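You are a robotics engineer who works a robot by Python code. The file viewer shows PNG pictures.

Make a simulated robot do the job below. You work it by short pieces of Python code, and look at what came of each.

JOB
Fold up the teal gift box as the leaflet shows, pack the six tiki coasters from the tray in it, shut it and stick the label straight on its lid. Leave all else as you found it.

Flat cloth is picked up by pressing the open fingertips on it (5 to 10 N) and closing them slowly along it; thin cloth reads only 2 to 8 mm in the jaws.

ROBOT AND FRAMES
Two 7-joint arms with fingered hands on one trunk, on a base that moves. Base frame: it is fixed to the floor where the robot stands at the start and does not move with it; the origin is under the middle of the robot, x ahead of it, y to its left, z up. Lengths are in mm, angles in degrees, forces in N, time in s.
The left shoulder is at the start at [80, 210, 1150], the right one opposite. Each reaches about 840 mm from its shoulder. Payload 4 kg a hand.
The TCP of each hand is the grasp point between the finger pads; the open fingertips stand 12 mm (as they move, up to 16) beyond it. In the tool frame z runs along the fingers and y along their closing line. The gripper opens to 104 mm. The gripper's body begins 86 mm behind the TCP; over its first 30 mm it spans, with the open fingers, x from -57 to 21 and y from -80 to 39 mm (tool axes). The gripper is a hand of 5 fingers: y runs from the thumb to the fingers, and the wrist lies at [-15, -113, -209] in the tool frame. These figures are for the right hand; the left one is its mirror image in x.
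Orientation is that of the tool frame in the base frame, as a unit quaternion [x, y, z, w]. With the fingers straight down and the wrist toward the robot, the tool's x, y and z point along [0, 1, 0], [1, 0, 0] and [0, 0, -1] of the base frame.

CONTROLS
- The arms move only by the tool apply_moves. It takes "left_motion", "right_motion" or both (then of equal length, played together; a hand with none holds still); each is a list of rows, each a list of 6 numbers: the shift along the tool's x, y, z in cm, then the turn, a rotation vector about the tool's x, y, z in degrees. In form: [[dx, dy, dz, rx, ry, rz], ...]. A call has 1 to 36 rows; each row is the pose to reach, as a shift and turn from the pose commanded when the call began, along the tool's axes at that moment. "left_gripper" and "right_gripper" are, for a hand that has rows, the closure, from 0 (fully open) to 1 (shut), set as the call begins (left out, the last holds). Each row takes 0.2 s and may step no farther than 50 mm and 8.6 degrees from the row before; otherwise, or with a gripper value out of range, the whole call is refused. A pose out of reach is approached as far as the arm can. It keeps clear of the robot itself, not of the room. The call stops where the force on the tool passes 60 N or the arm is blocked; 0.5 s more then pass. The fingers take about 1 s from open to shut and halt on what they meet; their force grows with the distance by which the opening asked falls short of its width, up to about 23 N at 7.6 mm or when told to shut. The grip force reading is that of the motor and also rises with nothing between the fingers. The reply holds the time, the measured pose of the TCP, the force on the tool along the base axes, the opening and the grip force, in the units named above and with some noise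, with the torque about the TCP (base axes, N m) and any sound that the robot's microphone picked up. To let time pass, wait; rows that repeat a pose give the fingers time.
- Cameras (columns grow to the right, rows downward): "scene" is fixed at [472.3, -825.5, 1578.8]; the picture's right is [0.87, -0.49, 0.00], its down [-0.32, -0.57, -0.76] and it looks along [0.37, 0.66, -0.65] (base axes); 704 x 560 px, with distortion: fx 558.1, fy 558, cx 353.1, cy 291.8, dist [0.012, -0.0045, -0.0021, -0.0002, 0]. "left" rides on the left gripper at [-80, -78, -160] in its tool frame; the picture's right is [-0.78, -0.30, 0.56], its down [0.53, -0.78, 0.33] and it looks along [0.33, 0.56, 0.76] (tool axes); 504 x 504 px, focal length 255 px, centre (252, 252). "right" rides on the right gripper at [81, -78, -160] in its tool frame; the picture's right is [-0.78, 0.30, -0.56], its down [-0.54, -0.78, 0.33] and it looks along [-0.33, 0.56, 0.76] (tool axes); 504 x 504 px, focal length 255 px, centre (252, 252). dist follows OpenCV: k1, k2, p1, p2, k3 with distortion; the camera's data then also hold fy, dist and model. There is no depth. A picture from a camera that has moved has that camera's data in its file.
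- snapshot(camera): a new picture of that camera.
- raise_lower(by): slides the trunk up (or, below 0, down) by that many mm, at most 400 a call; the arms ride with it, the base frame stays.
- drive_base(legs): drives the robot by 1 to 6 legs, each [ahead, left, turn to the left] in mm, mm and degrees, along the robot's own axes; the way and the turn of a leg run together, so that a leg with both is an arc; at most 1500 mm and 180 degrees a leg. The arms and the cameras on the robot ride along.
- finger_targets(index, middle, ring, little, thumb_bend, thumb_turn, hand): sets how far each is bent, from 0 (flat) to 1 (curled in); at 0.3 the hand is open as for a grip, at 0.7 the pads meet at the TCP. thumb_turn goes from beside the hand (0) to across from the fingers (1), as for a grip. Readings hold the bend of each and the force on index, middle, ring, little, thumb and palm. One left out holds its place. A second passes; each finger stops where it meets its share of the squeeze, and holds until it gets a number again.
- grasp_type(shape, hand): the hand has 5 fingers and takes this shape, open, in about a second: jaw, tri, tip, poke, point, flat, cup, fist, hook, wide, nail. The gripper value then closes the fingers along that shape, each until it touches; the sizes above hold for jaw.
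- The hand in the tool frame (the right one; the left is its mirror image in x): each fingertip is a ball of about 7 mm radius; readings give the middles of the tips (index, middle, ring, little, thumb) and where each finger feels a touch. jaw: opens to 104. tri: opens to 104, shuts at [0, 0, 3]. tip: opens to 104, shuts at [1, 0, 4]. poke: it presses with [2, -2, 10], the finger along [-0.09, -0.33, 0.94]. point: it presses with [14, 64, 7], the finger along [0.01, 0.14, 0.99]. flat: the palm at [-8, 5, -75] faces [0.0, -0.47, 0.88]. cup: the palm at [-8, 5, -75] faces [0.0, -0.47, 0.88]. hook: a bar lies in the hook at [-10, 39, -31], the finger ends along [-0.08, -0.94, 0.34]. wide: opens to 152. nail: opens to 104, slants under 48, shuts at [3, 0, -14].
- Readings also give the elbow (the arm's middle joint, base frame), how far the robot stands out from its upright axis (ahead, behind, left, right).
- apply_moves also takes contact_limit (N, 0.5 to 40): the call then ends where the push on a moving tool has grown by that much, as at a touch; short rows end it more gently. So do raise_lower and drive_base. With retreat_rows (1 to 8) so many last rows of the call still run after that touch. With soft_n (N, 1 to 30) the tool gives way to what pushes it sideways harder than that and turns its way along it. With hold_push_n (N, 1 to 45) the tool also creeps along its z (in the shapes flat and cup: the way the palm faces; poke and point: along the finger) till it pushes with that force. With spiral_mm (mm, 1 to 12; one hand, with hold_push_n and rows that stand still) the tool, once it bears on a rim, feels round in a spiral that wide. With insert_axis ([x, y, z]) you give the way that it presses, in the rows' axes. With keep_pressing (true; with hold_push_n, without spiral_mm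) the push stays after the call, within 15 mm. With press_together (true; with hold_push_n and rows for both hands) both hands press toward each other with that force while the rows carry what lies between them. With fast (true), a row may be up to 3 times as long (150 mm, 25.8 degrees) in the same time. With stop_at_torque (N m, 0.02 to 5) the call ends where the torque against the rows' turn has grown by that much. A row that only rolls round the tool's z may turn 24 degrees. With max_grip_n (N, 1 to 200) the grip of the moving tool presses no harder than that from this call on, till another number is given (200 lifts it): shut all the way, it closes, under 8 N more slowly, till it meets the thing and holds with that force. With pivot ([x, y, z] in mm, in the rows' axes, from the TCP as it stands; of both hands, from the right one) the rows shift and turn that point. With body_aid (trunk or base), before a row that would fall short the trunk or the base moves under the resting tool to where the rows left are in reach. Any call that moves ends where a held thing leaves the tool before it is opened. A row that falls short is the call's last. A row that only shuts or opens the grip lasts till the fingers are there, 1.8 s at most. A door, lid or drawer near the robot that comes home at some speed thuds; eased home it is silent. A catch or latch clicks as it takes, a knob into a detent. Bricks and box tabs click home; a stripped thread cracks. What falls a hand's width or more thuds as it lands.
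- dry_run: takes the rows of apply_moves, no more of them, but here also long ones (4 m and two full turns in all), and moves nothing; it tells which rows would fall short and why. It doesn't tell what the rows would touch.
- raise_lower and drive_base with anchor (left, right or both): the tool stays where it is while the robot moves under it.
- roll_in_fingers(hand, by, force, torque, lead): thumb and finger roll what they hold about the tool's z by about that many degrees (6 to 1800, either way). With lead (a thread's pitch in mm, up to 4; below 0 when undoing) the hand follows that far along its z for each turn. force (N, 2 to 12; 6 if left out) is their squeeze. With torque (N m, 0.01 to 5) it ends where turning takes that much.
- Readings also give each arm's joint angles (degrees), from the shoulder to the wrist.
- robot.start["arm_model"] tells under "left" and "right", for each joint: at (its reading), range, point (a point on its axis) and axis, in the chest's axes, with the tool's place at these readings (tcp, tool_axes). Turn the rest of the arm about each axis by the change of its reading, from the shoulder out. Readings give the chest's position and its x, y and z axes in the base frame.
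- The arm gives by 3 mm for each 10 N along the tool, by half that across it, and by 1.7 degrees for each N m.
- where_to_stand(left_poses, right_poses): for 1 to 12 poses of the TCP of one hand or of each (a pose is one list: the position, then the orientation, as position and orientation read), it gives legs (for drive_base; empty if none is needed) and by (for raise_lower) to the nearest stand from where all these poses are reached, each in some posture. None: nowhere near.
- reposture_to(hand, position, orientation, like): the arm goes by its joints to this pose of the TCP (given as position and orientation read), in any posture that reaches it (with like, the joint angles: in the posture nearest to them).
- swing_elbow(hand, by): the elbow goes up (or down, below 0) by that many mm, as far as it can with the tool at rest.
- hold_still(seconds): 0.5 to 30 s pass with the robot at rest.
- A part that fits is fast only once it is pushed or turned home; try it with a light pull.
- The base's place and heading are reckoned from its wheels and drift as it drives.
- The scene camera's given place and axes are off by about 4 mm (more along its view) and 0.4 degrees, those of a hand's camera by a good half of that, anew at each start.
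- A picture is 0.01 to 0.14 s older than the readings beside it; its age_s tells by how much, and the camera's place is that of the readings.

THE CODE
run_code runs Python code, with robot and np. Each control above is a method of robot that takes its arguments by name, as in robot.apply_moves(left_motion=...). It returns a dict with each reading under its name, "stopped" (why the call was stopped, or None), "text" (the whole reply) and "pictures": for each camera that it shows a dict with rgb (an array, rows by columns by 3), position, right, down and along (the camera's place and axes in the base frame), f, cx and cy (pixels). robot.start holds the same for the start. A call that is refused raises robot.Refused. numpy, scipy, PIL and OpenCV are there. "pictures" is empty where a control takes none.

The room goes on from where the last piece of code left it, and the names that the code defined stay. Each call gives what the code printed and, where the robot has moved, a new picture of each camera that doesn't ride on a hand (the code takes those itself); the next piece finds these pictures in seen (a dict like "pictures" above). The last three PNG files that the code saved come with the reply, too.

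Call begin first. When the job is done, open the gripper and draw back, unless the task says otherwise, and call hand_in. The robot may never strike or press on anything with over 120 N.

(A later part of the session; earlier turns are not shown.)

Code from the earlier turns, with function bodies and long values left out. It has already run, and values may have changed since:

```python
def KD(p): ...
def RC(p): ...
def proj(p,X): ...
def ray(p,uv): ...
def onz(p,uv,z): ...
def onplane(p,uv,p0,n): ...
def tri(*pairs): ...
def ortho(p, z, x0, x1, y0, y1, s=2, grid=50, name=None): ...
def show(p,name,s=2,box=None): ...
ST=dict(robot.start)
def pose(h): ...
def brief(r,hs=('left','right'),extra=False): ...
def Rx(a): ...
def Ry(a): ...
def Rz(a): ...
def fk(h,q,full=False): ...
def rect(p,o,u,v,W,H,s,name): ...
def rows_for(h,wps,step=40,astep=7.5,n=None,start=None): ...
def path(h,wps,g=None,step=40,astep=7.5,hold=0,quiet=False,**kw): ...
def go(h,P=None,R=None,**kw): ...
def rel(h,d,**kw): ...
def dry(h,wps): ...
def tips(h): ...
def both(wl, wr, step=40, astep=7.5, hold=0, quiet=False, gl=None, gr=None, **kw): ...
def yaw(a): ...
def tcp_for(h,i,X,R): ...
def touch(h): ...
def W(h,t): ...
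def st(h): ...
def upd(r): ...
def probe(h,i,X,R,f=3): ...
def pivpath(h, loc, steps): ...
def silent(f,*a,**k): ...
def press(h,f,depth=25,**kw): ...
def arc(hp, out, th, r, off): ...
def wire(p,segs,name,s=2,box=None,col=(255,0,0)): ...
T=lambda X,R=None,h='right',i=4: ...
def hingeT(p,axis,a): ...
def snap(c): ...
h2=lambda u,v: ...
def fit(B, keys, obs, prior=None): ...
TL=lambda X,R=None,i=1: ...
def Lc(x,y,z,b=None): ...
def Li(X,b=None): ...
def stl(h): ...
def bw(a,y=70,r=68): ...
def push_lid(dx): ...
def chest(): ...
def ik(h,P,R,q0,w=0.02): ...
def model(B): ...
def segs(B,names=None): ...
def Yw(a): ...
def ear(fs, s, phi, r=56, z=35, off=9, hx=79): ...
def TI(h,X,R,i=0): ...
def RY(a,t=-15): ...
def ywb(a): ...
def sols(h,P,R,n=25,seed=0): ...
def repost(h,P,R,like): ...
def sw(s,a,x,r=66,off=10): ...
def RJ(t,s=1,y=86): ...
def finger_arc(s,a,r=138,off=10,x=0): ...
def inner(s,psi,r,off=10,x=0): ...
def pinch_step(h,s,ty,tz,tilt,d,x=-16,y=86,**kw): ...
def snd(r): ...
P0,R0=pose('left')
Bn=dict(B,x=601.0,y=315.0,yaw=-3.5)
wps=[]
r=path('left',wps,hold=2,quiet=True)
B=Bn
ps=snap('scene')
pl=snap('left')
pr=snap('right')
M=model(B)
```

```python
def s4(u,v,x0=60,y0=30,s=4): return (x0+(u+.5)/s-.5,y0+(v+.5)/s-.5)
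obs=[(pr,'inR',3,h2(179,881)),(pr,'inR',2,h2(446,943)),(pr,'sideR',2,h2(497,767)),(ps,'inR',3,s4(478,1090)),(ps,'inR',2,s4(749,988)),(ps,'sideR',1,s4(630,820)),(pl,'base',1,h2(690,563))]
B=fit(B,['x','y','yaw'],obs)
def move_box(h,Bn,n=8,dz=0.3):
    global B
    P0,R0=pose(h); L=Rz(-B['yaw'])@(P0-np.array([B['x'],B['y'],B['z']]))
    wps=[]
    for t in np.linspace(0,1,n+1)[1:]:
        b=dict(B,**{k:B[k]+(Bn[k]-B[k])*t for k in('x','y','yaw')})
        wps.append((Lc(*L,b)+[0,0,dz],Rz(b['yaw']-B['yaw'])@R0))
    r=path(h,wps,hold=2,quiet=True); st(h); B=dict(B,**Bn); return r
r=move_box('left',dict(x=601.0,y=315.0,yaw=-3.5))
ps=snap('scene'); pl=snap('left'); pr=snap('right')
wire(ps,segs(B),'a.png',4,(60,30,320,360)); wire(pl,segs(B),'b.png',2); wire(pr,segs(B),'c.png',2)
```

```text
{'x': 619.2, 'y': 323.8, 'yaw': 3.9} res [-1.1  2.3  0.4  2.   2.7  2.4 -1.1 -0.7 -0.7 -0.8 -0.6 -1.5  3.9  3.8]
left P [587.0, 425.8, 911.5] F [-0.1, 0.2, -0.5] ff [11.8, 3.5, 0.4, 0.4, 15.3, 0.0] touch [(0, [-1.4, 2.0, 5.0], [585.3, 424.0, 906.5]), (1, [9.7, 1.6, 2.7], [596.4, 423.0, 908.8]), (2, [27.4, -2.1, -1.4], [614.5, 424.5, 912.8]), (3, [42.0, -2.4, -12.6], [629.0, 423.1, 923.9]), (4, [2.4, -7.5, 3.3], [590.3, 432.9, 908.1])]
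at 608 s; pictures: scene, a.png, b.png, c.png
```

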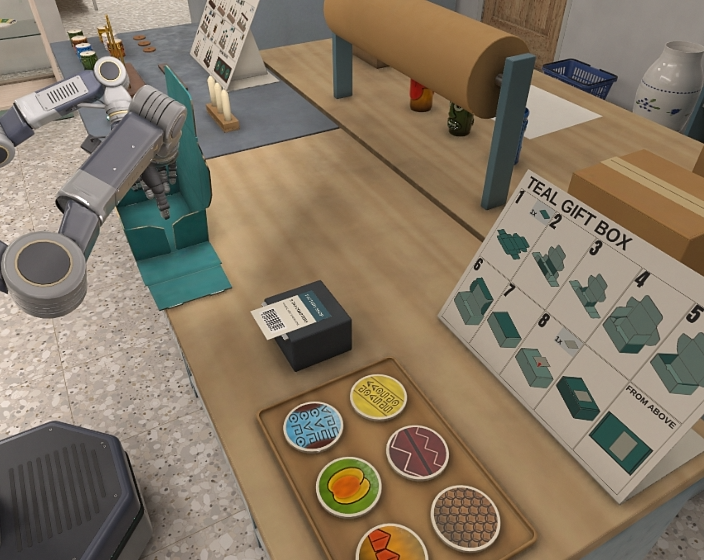

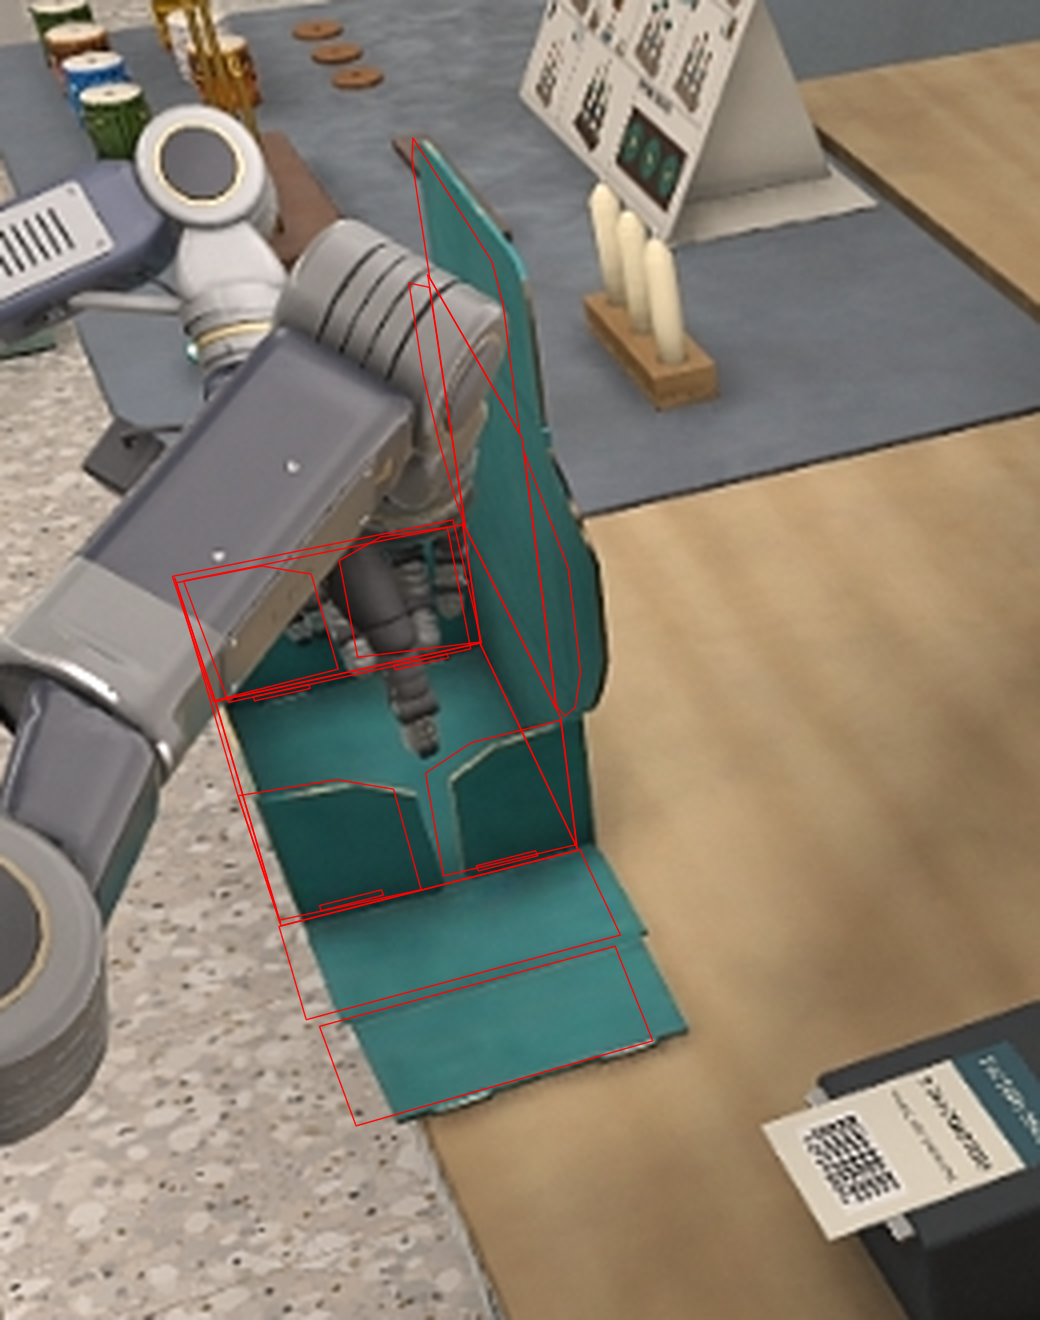

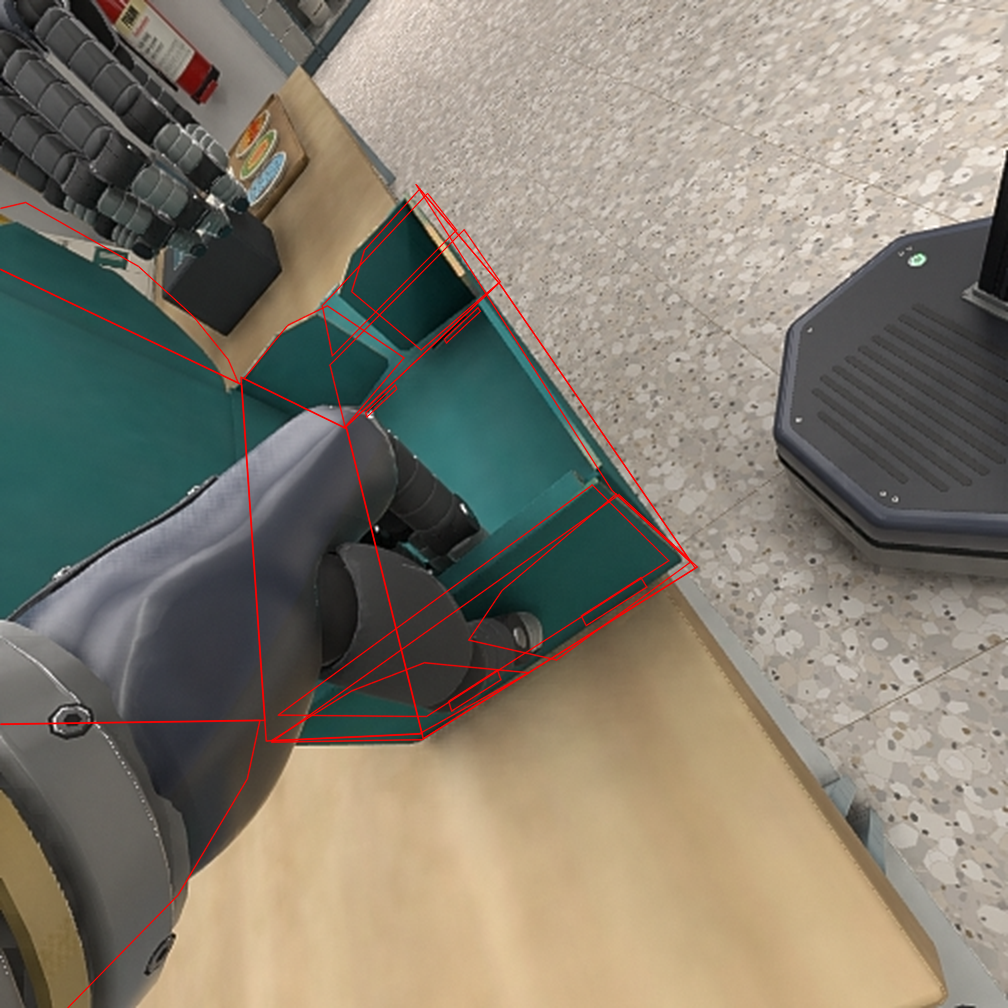

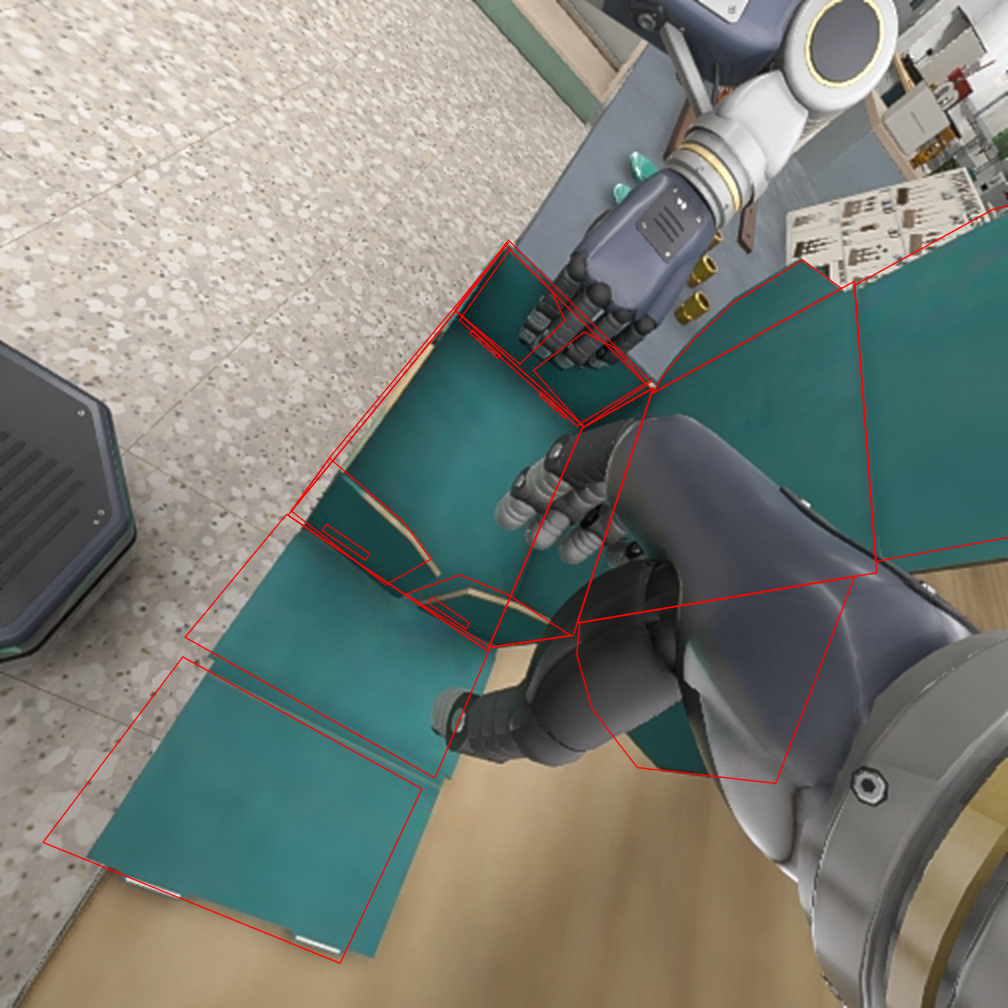

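```python
obs=[(pr,'inR',3,h2(87,857)),(pr,'inR',2,h2(374,957)),(pr,'sideR',2,h2(451,777)),(pr,'sideR',3,h2(208,655)),(ps,'inR',3,s4(398,1118)),(ps,'inR',2,s4(687,1028)),(ps,'sideR',1,s4(597,845)),(pl,'base',1,h2(683,561)),(pl,'base',2,h2(420,738))]
B=fit(B,['x','y','yaw'],obs)
r=move_box('left',dict(x=600.0,y=315.0,yaw=-4.0))
ps=snap('scene'); pl=snap('left'); pr=snap('right')
wire(ps,segs(B),'a.png',4,(60,30,320,360)); wire(pl,segs(B),'b.png',2); wire(pr,segs(B),'c.png',2)
```

```text
{'x': 607.1, 'y': 315.9, 'yaw': -1.2} res [-2.4  2.7 -0.2  3.2  2.3  1.3 -0.2 -0.6 -0.9 -0.5 -0.7 -0.7 -0.1 -1.3  2.9  2.2  1.3  4.8]
left P [585.8, 426.3, 912.6] F [0.1, 0.8, 0.1] ff [11.3, 3.1, 0.3, 0.0, 14.6, 0.0] touch [(0, [-4.3, 2.0, 4.8], [581.2, 425.0, 907.8]), (1, [11.3, 0.1, 3.3], [596.9, 424.3, 909.3]), (4, [1.1, -7.9, 3.6], [588.2, 433.9, 909.0])]
at 610 s; pictures: scene, a.png, b.png, c.png
```

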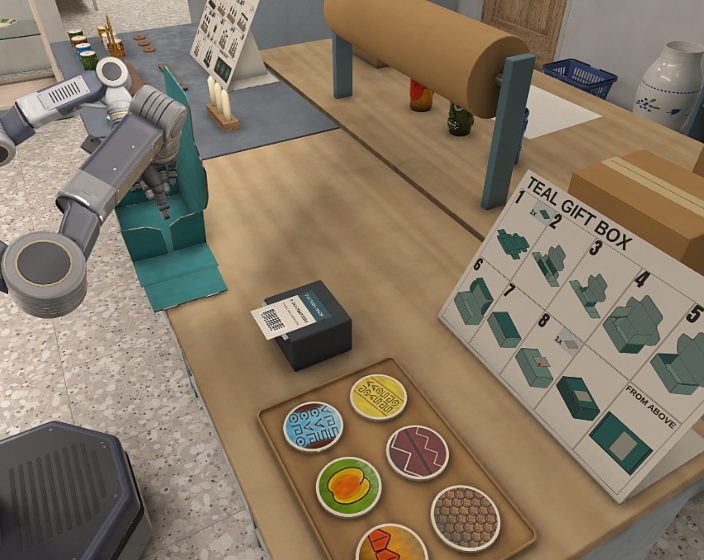

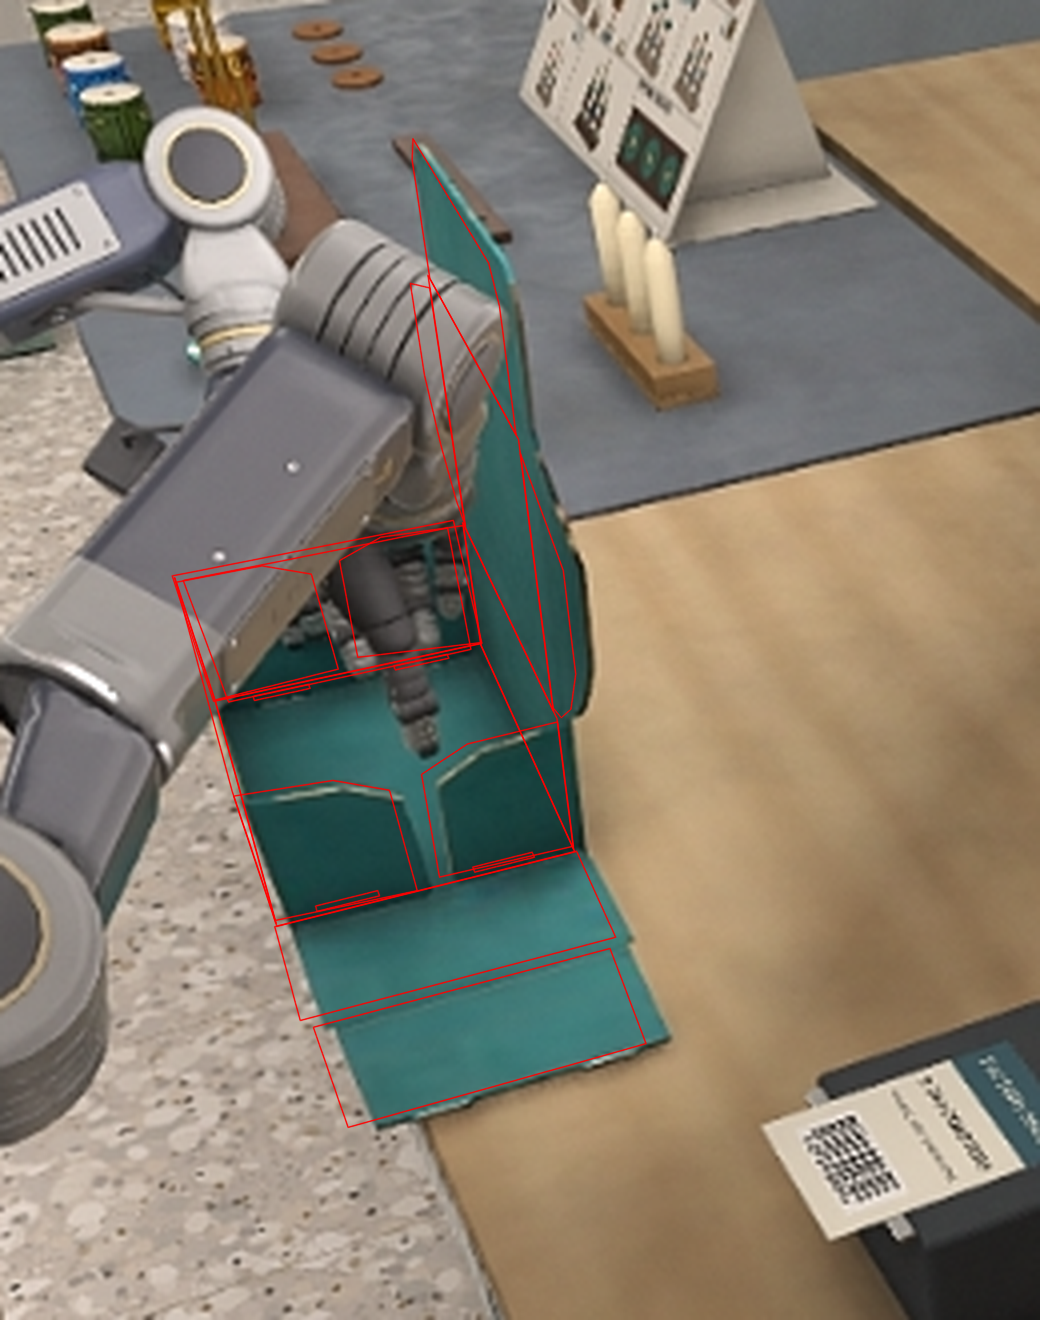

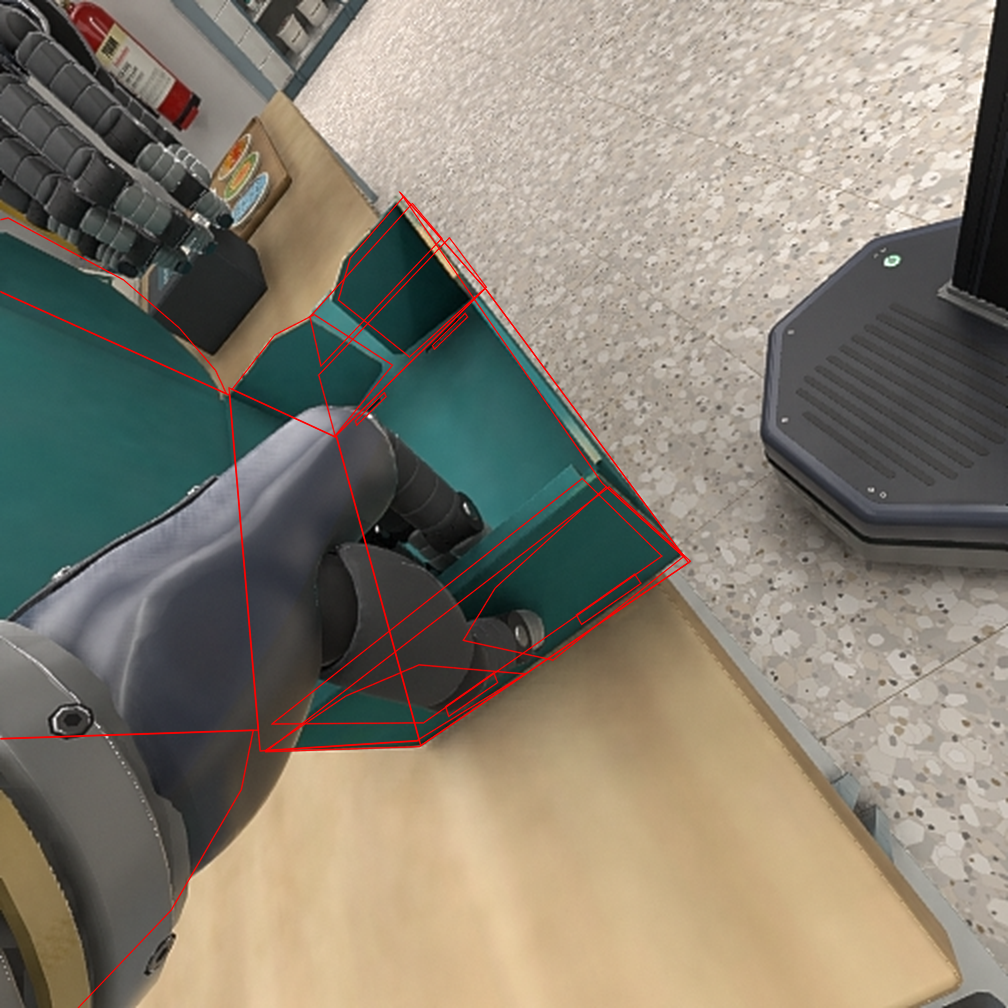

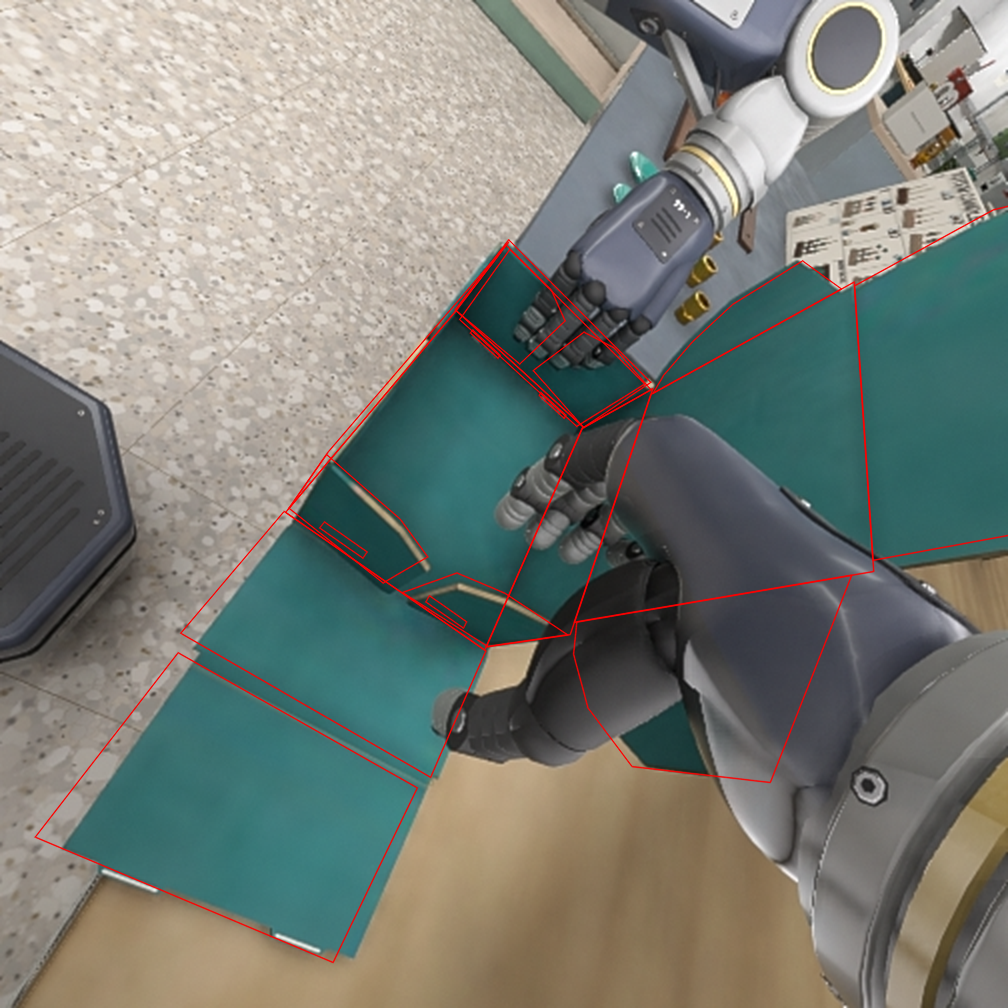

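```python
obs=[(pr,'inR',3,h2(63,847)),(pr,'inR',2,h2(354,957)),(pr,'sideR',2,h2(439,777)),(pr,'sideR',3,h2(192,647)),(ps,'inR',3,s4(377,1125)),(ps,'inR',2,s4(669,1037)),(ps,'sideR',1,s4(587,849)),(pl,'base',1,h2(683,554)),(pl,'base',2,h2(422,744))]
B=fit(B,['x','y','yaw'],obs)
r=move_box('left',dict(x=B['x']-2,y=B['y'],yaw=B['yaw']-1.0),n=3)
r=rel('left',[0,0,0.01],g=0.6,hold=4,quiet=True,max_grip_n=200)
r=go('left',Lc(-14,116,150),None,quiet=True); stl('left')
r=go('right',Lc(-14,-170,160),None,quiet=True)
r=upd(robot.drive_base(legs=[[0,100,0]])); brief(r,extra=True); print(ST['robot x, y, heading'])
r=go('left',Lc(-10,55,150),Yw(-88)@Rx(-0.4),g=0.35,quiet=True); stl('left')
ps=snap('scene'); pl=snap('left'); pr=snap('right')
wire(ps,segs(B),'a.png',4,(60,30,320,360)); wire(pl,segs(B),'b.png',2); wire(pr,segs(B),'c.png',2)
```

```text
{'x': 602.5, 'y': 315.4, 'yaw': -2.3} res [-2.1  2.3  0.3  2.6  2.1  0.3  0.5 -1.4 -1.1 -0.8 -0.7 -0.9 -0.3 -1.   2.   1.4  0.5  2.7]
left P [587.1, 426.0, 911.9] F [-0.5, 0.2, -1.2] ff [11.3, 3.2, 0.1, 0.1, 14.7, 0.1] touch [(0, [-3.7, 2.2, 4.9], [583.0, 424.5, 907.0]), (1, [11.0, 0.2, 3.4], [597.9, 423.8, 908.5]), (4, [0.5, -8.5, 3.3], [589.2, 434.3, 908.6])]
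left Ploc [-12.6 115.  151.7] F [0.4, -1.0, 0.1] ff [0.1, 0.0, 0.1, 0.0, 0.0, 0.0] touch []
t=617.1 stop=None
 left p=[592.8, 533.1, 1013.8] F=[-0.1, -0.7, 0.7] w=42.7 ff=[0.0, 0.1, 0.1, 0.0, 0.0, 0.0]
    j=[40.0, 60.2, -47.9, 69.7, 83.3, -108.7, -78.1] el=[355.2, 696.3, 1100.3] tips=[[-5.5, 27.8, 4.2], [11.0, 27.4, 3.5], [26.5, 28.5, 0.5], [42.9, 29.4, -12.9], [0.3, -28.9, 3.4]]
 right p=[579.0, 248.1, 1023.6] F=[-0.3, -0.9, -0.2] w=65.5 ff=[0.1, 0.1, 0.0, 0.1, 0.0, 0.1]
    j=[32.9, 64.9, -65.2, 84.2, 88.4, -84.8, -47.0] el=[389.3, -60.2, 1124.8] tips=[[5.3, 39.6, 3.5], [-11.5, 41.1, 3.9], [-26.8, 41.3, 1.0], [-43.3, 43.5, -12.5], [0.1, -41.8, 3.5]]
[93.1, 310.0, 0.3]
left Ploc [ -8.8  53.8 151.4] F [-0.5, 3.8, 0.1] ff [0.0, 0.1, 0.0, 0.0, 0.0, 0.0] touch [(1, [6.1, -11.7, 189.8])]
at 619 s; pictures: scene, a.png, b.png, c.png
```

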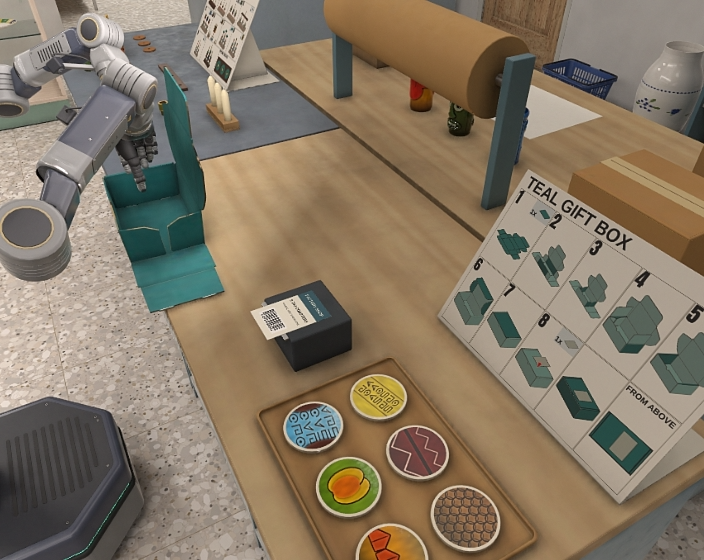

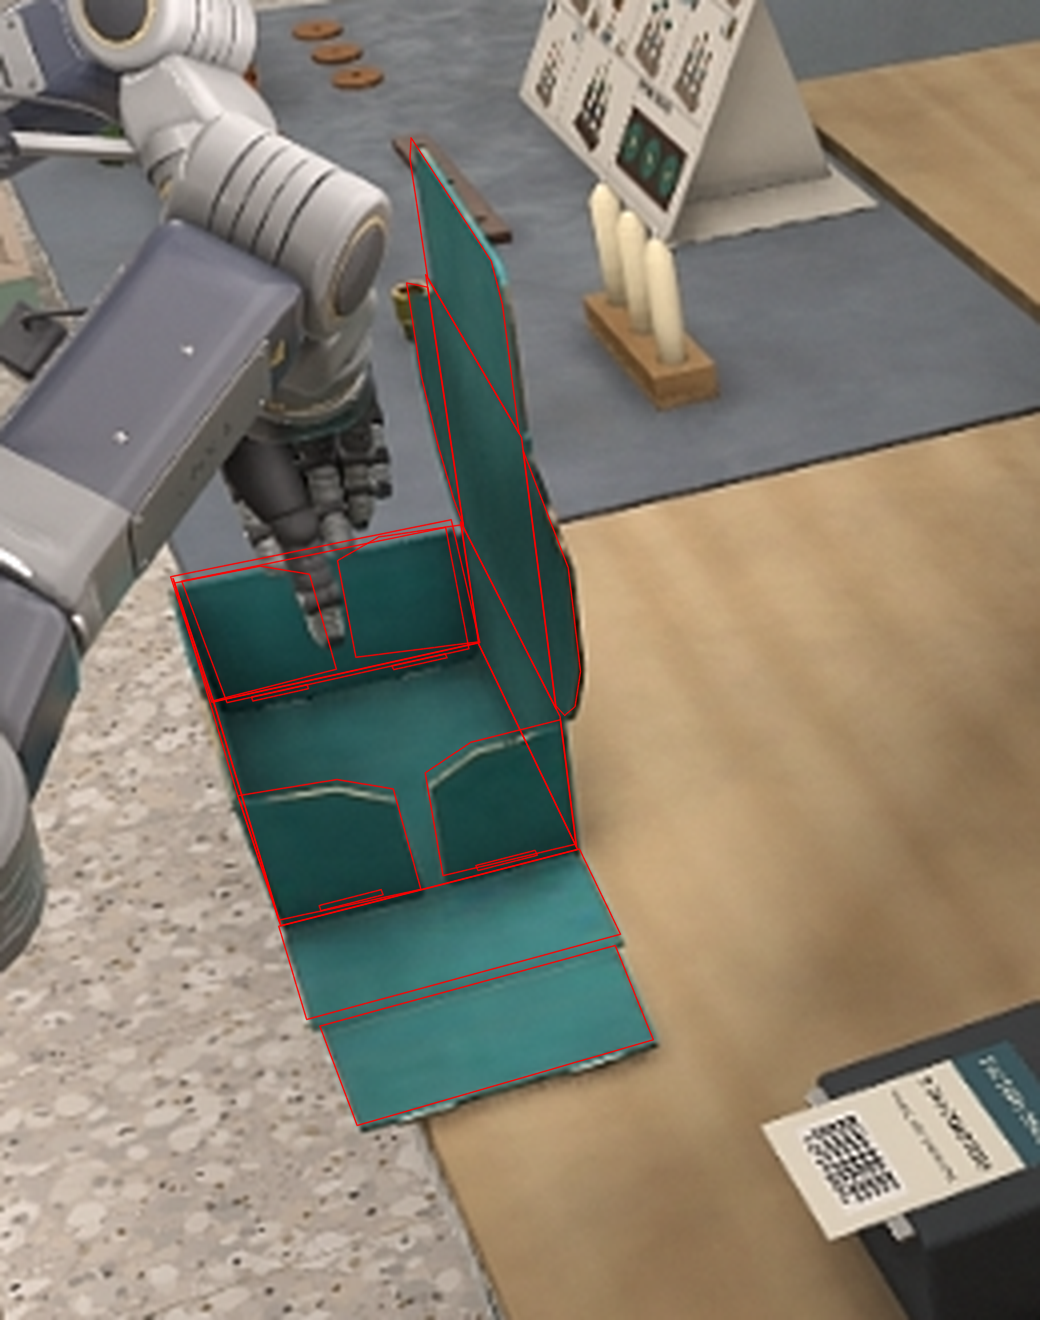

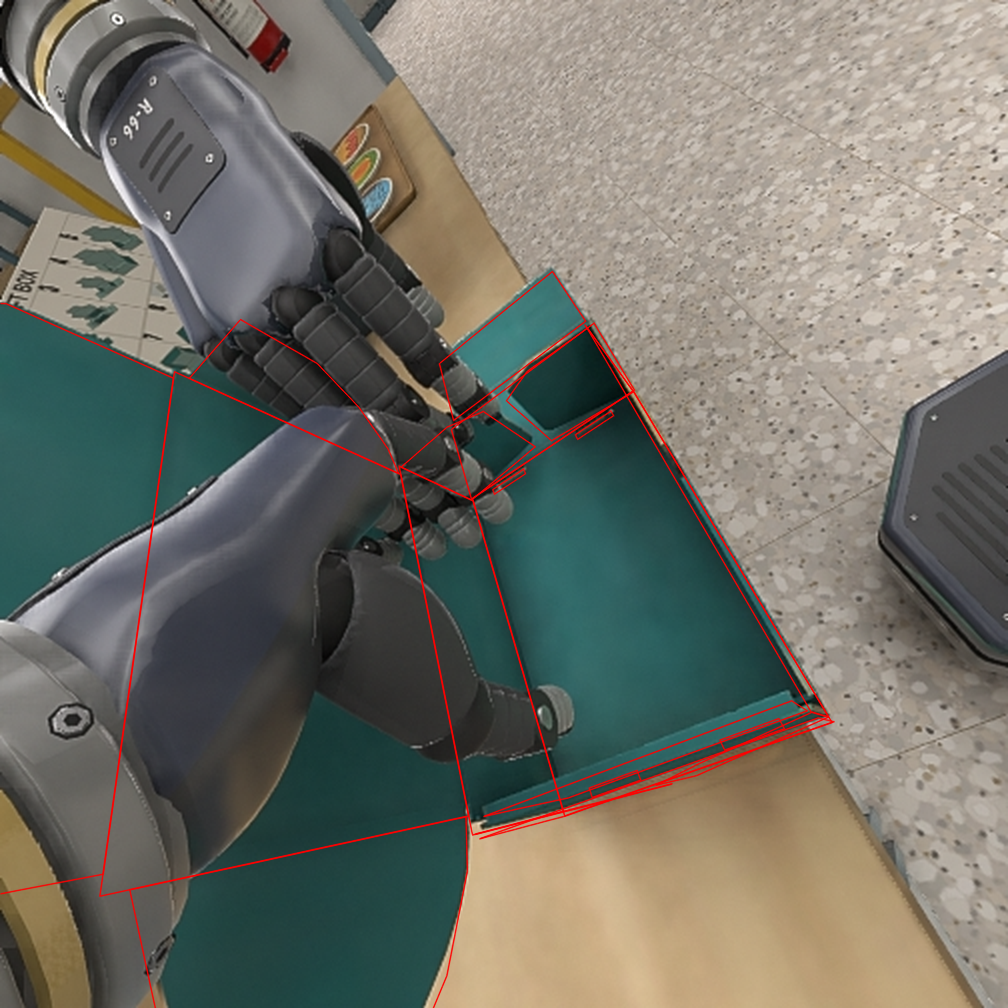

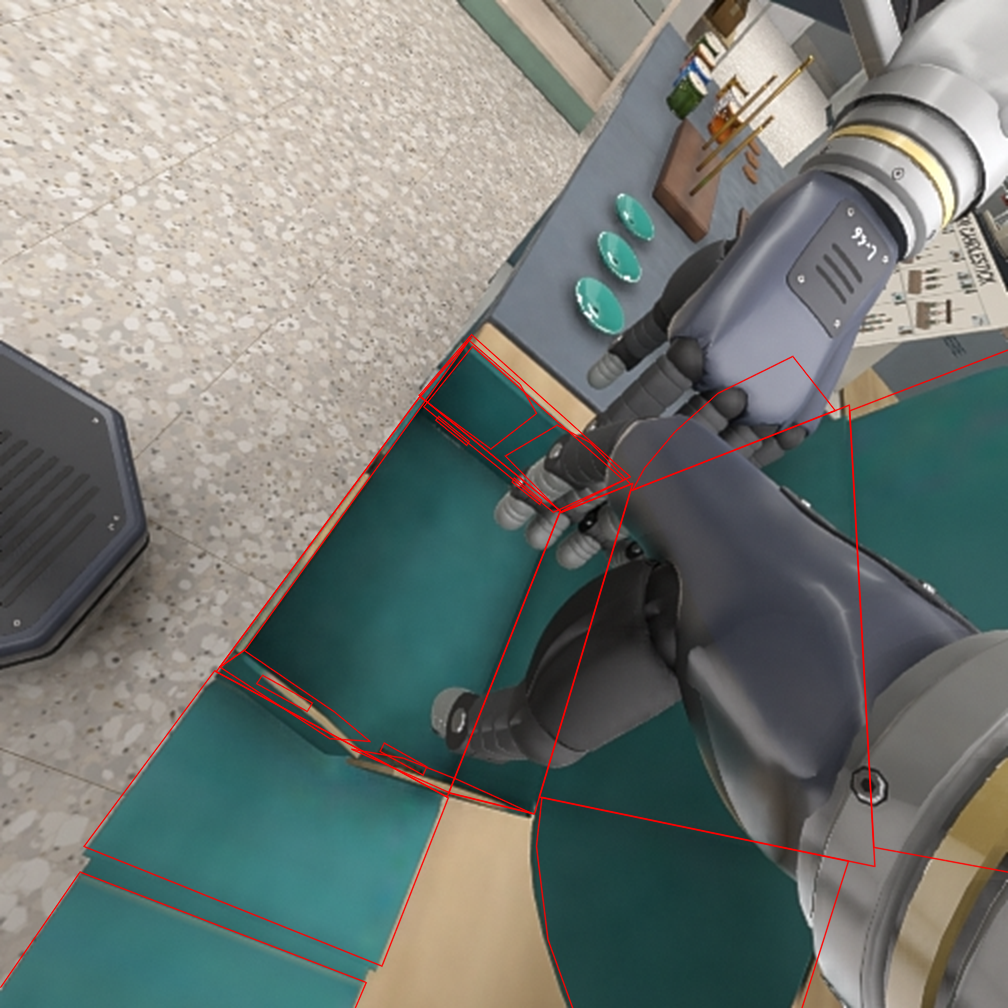

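```python
r=path('right',[(Lc(-20,-130,160),None),(Lc(-90,-230,150),Yw(70)@Rx(-15))],quiet=True); st('right'); st('left')
r=go('left',Lc(-8,50,30),Yw(-88)@Rx(-0.4),quiet=True); stl('left')
press('left',18); stl('left')
r=upd(robot.grasp_type(shape='flat',hand='right'))
r=upd(robot.hold_still(seconds=1.0)); brief(r,extra=True)
R=Yw(50)@Rx(-34)
for X in [Lc(-130,-200,60),Lc(-110,-186,-22),Lc(-73,-186,-22)]:
    P=tcp_for('right',1,X,R); print(P, ik('right',P,R,[20,0,15,95,76,-84,-95]), ik('right',P,R,ST['right_joint angles']))
```

```text
right P [496.5, 90.1, 1011.9] F [-0.7, 0.2, 0.6] ff [0.0, 0.1, 0.0, 0.0, 0.1, 0.1] touch []
left P [594.6, 369.4, 1014.8] F [0.5, 0.0, -1.2] ff [0.0, 0.0, 0.0, 0.0, 0.0, 0.0] touch []
left Ploc [-6.3 49.2 29.2] F [-0.2, -0.8, -0.9] ff [0.0, 0.0, 0.0, 0.0, 0.0, 0.0] touch []
left P [595.7, 367.5, 875.2] F [-2.1, 1.1, 18.6] ff [1.4, 7.5, 0.1, 0.1, 8.8, 0.0] touch [(0, [-9.6, 43.3, 11.2], [585.0, 324.5, 863.9]), (1, [7.2, 39.9, 12.0], [601.9, 327.4, 863.2]), (4, [-3.8, -47.3, 11.4], [593.2, 414.9, 863.8])]
left Ploc [-7.8 51.7 12.2] F [-2.1, 1.1, 18.6] ff [1.4, 7.5, 0.1, 0.1, 8.8, 0.0] touch [(0, [-16.0, 8.2, 0.9]), (1, [0.7, 12.1, 0.2]), (4, [-13.0, 98.9, 0.8])]
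t=628.3 stop=None
 left p=[595.5, 368.0, 875.3] F=[-2.2, 0.8, 17.5] w=66.8 ff=[0.0, 10.5, 0.0, 0.0, 7.4, 0.0]
    j=[26.3, 45.3, -59.0, 68.5, 71.7, -78.6, -67.1] el=[351.9, 628.6, 1043.2] tips=[[-4.9, 40.8, 3.7], [11.4, 39.5, 5.1], [26.6, 41.3, 0.4], [42.3, 41.6, -12.4], [-0.1, -42.6, 2.1]]
 right p=[496.2, 91.4, 1013.0] F=[0.3, -0.1, 0.5] w=0.0 ff=[0.0, 0.1, 0.0, 0.0, 0.0, 0.0]
    j=[80.4, 40.9, -65.7, 107.2, 87.9, -89.3, -52.0] el=[189.8, -86.6, 1028.4] tips=[[12.0, 92.6, -21.0], [-10.7, 106.2, -19.4], [-32.0, 98.2, -24.3], [-54.4, 73.1, -33.2], [39.9, 55.5, -46.7]]
  # left_mean force: [-2.44, 1.04, 17.85]
  # left_still pressing with: 18
  # left_touch: [-, [7.8, 39.8, 11.7], -, -, [-2.9, -47.9, 11.0]]
  # right_mean force: [-0.26, -0.06, 0.12]
[398.47353502  74.37247258 847.53038474] (array([  26.6,  -16.4,   27.6,   97.1,   77. ,  -97.7, -100.6]), 0.0, array([ 87., 152., 977.])) (array([  88.9,  -14.9,  -18.5,   97.1,   61.1, -112.7, -106.5]), 0.0, array([165., 194., 975.]))
[419.24626773  87.19797747 765.53038474] (array([  24.8,  -12.7,   23.8,   79.3,   75.2,  -88.8, -113.2]), 0.0, array([101., 141., 971.])) (array([  87.5,  -12.4,  -21.8,   79.3,   59.1, -100.7, -118.2]), 0.0, array([162., 181., 971.]))
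[456.18491495  85.06810847 765.53038474] (array([  24.3,   -7.5,   21.4,   75.9,   73.9,  -86.1, -110.9]), 0.0, array([124., 129., 964.])) (array([  89.8,   -8.5,  -32.4,   75.9,   62.7,  -94.1, -114.1]), 0.0, array([162., 159., 965.]))
at 628 s; pictures: scene
```

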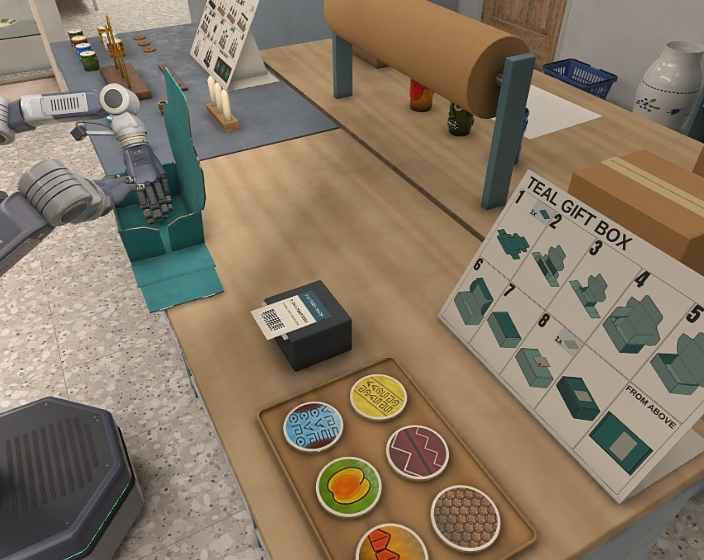

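```python
R=Yw(50)@Rx(-34)
r=path('right',[TI('right',Lc(-135,-225,140),R,1)],quiet=True); brief(r,('right',),True)
Pt=tcp_for('right',1,Lc(-135,-215,60),R)
q1,e,el=ik('right',Pt,R,[20,0,15,95,76,-84,-95]); print(q1,e,el)
q0=np.array(ST['right_joint angles'])
for t in np.linspace(0,1,6):
    o=fk('right',q0+(q1-q0)*t); print(np.round(o[0]), np.round(o[0]+o[1]@np.array([-11,106,-19])))
```

```text
t=631.6 stop=None
 right p=[391.4, 49.8, 928.4] F=[0.3, 0.5, 0.4] w=0.0 ff=[0.0, 0.1, 0.0, 0.0, 0.0, 0.0]
    j=[53.3, -8.3, 13.7, 108.2, 75.7, -115.3, -87.5] el=[140.8, 153.6, 966.5] tips=[[10.5, 92.4, -19.9], [-10.7, 106.2, -19.4], [-32.0, 98.2, -24.3], [-54.4, 73.1, -33.2], [39.9, 55.5, -46.7]]
  # left_still pressing with: 18
  # left_touch: [-, [8.0, 41.1, 12.0], -, -, [-3.8, -47.2, 10.9]]
  # right joints allow a turn about the tool's z of: [50.0, 0.0]
  # heard: click, click
[  27.7  -14.2   30.4   95.6   76.  -101.7 -101.3] 0.0 [ 98. 150. 972.]
[ 295. -261. -331.] [ 355. -212. -256.]
[ 298. -258. -345.] [ 358. -210. -269.]
[ 300. -255. -360.] [ 360. -207. -284.]
[ 301. -252. -377.] [ 361. -205. -300.]
[ 300. -251. -394.] [ 360. -203. -318.]
[ 297. -250. -412.] [ 358. -202. -337.]
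at 632 s; pictures: scene
```

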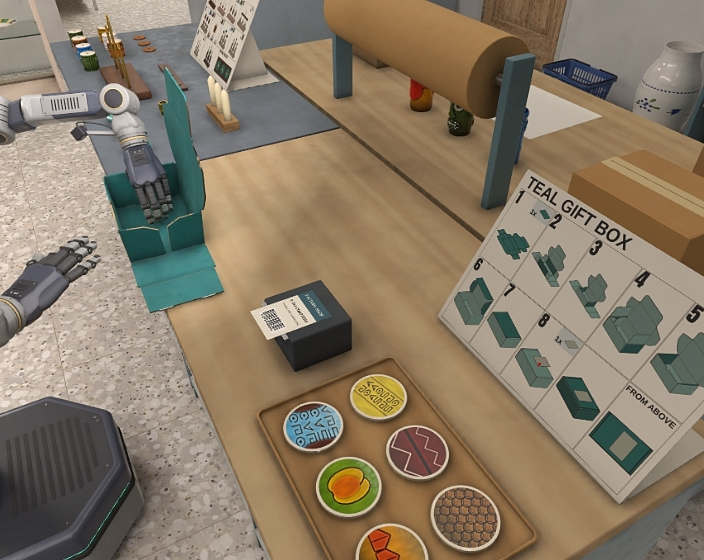

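```python
ps=snap('scene'); pl=snap('left'); pr=snap('right')
show(ps,'a.png',8,(90,140,220,270)); show(pl,'b.png',2); show(pr,'c.png',2); stl('left'); print(ST['chest position'])
```

```text
left Ploc [-8.  50.3 11.4] F [-1.0, 1.6, 18.5] ff [0.0, 8.9, 0.0, 0.0, 8.8, 0.0] touch [(1, [1.5, 9.4, -0.3]), (4, [-13.3, 97.3, 0.2])]
[94.9, 309.7, 1259.2]
at 632 s; pictures: a.png, b.png, c.png
```

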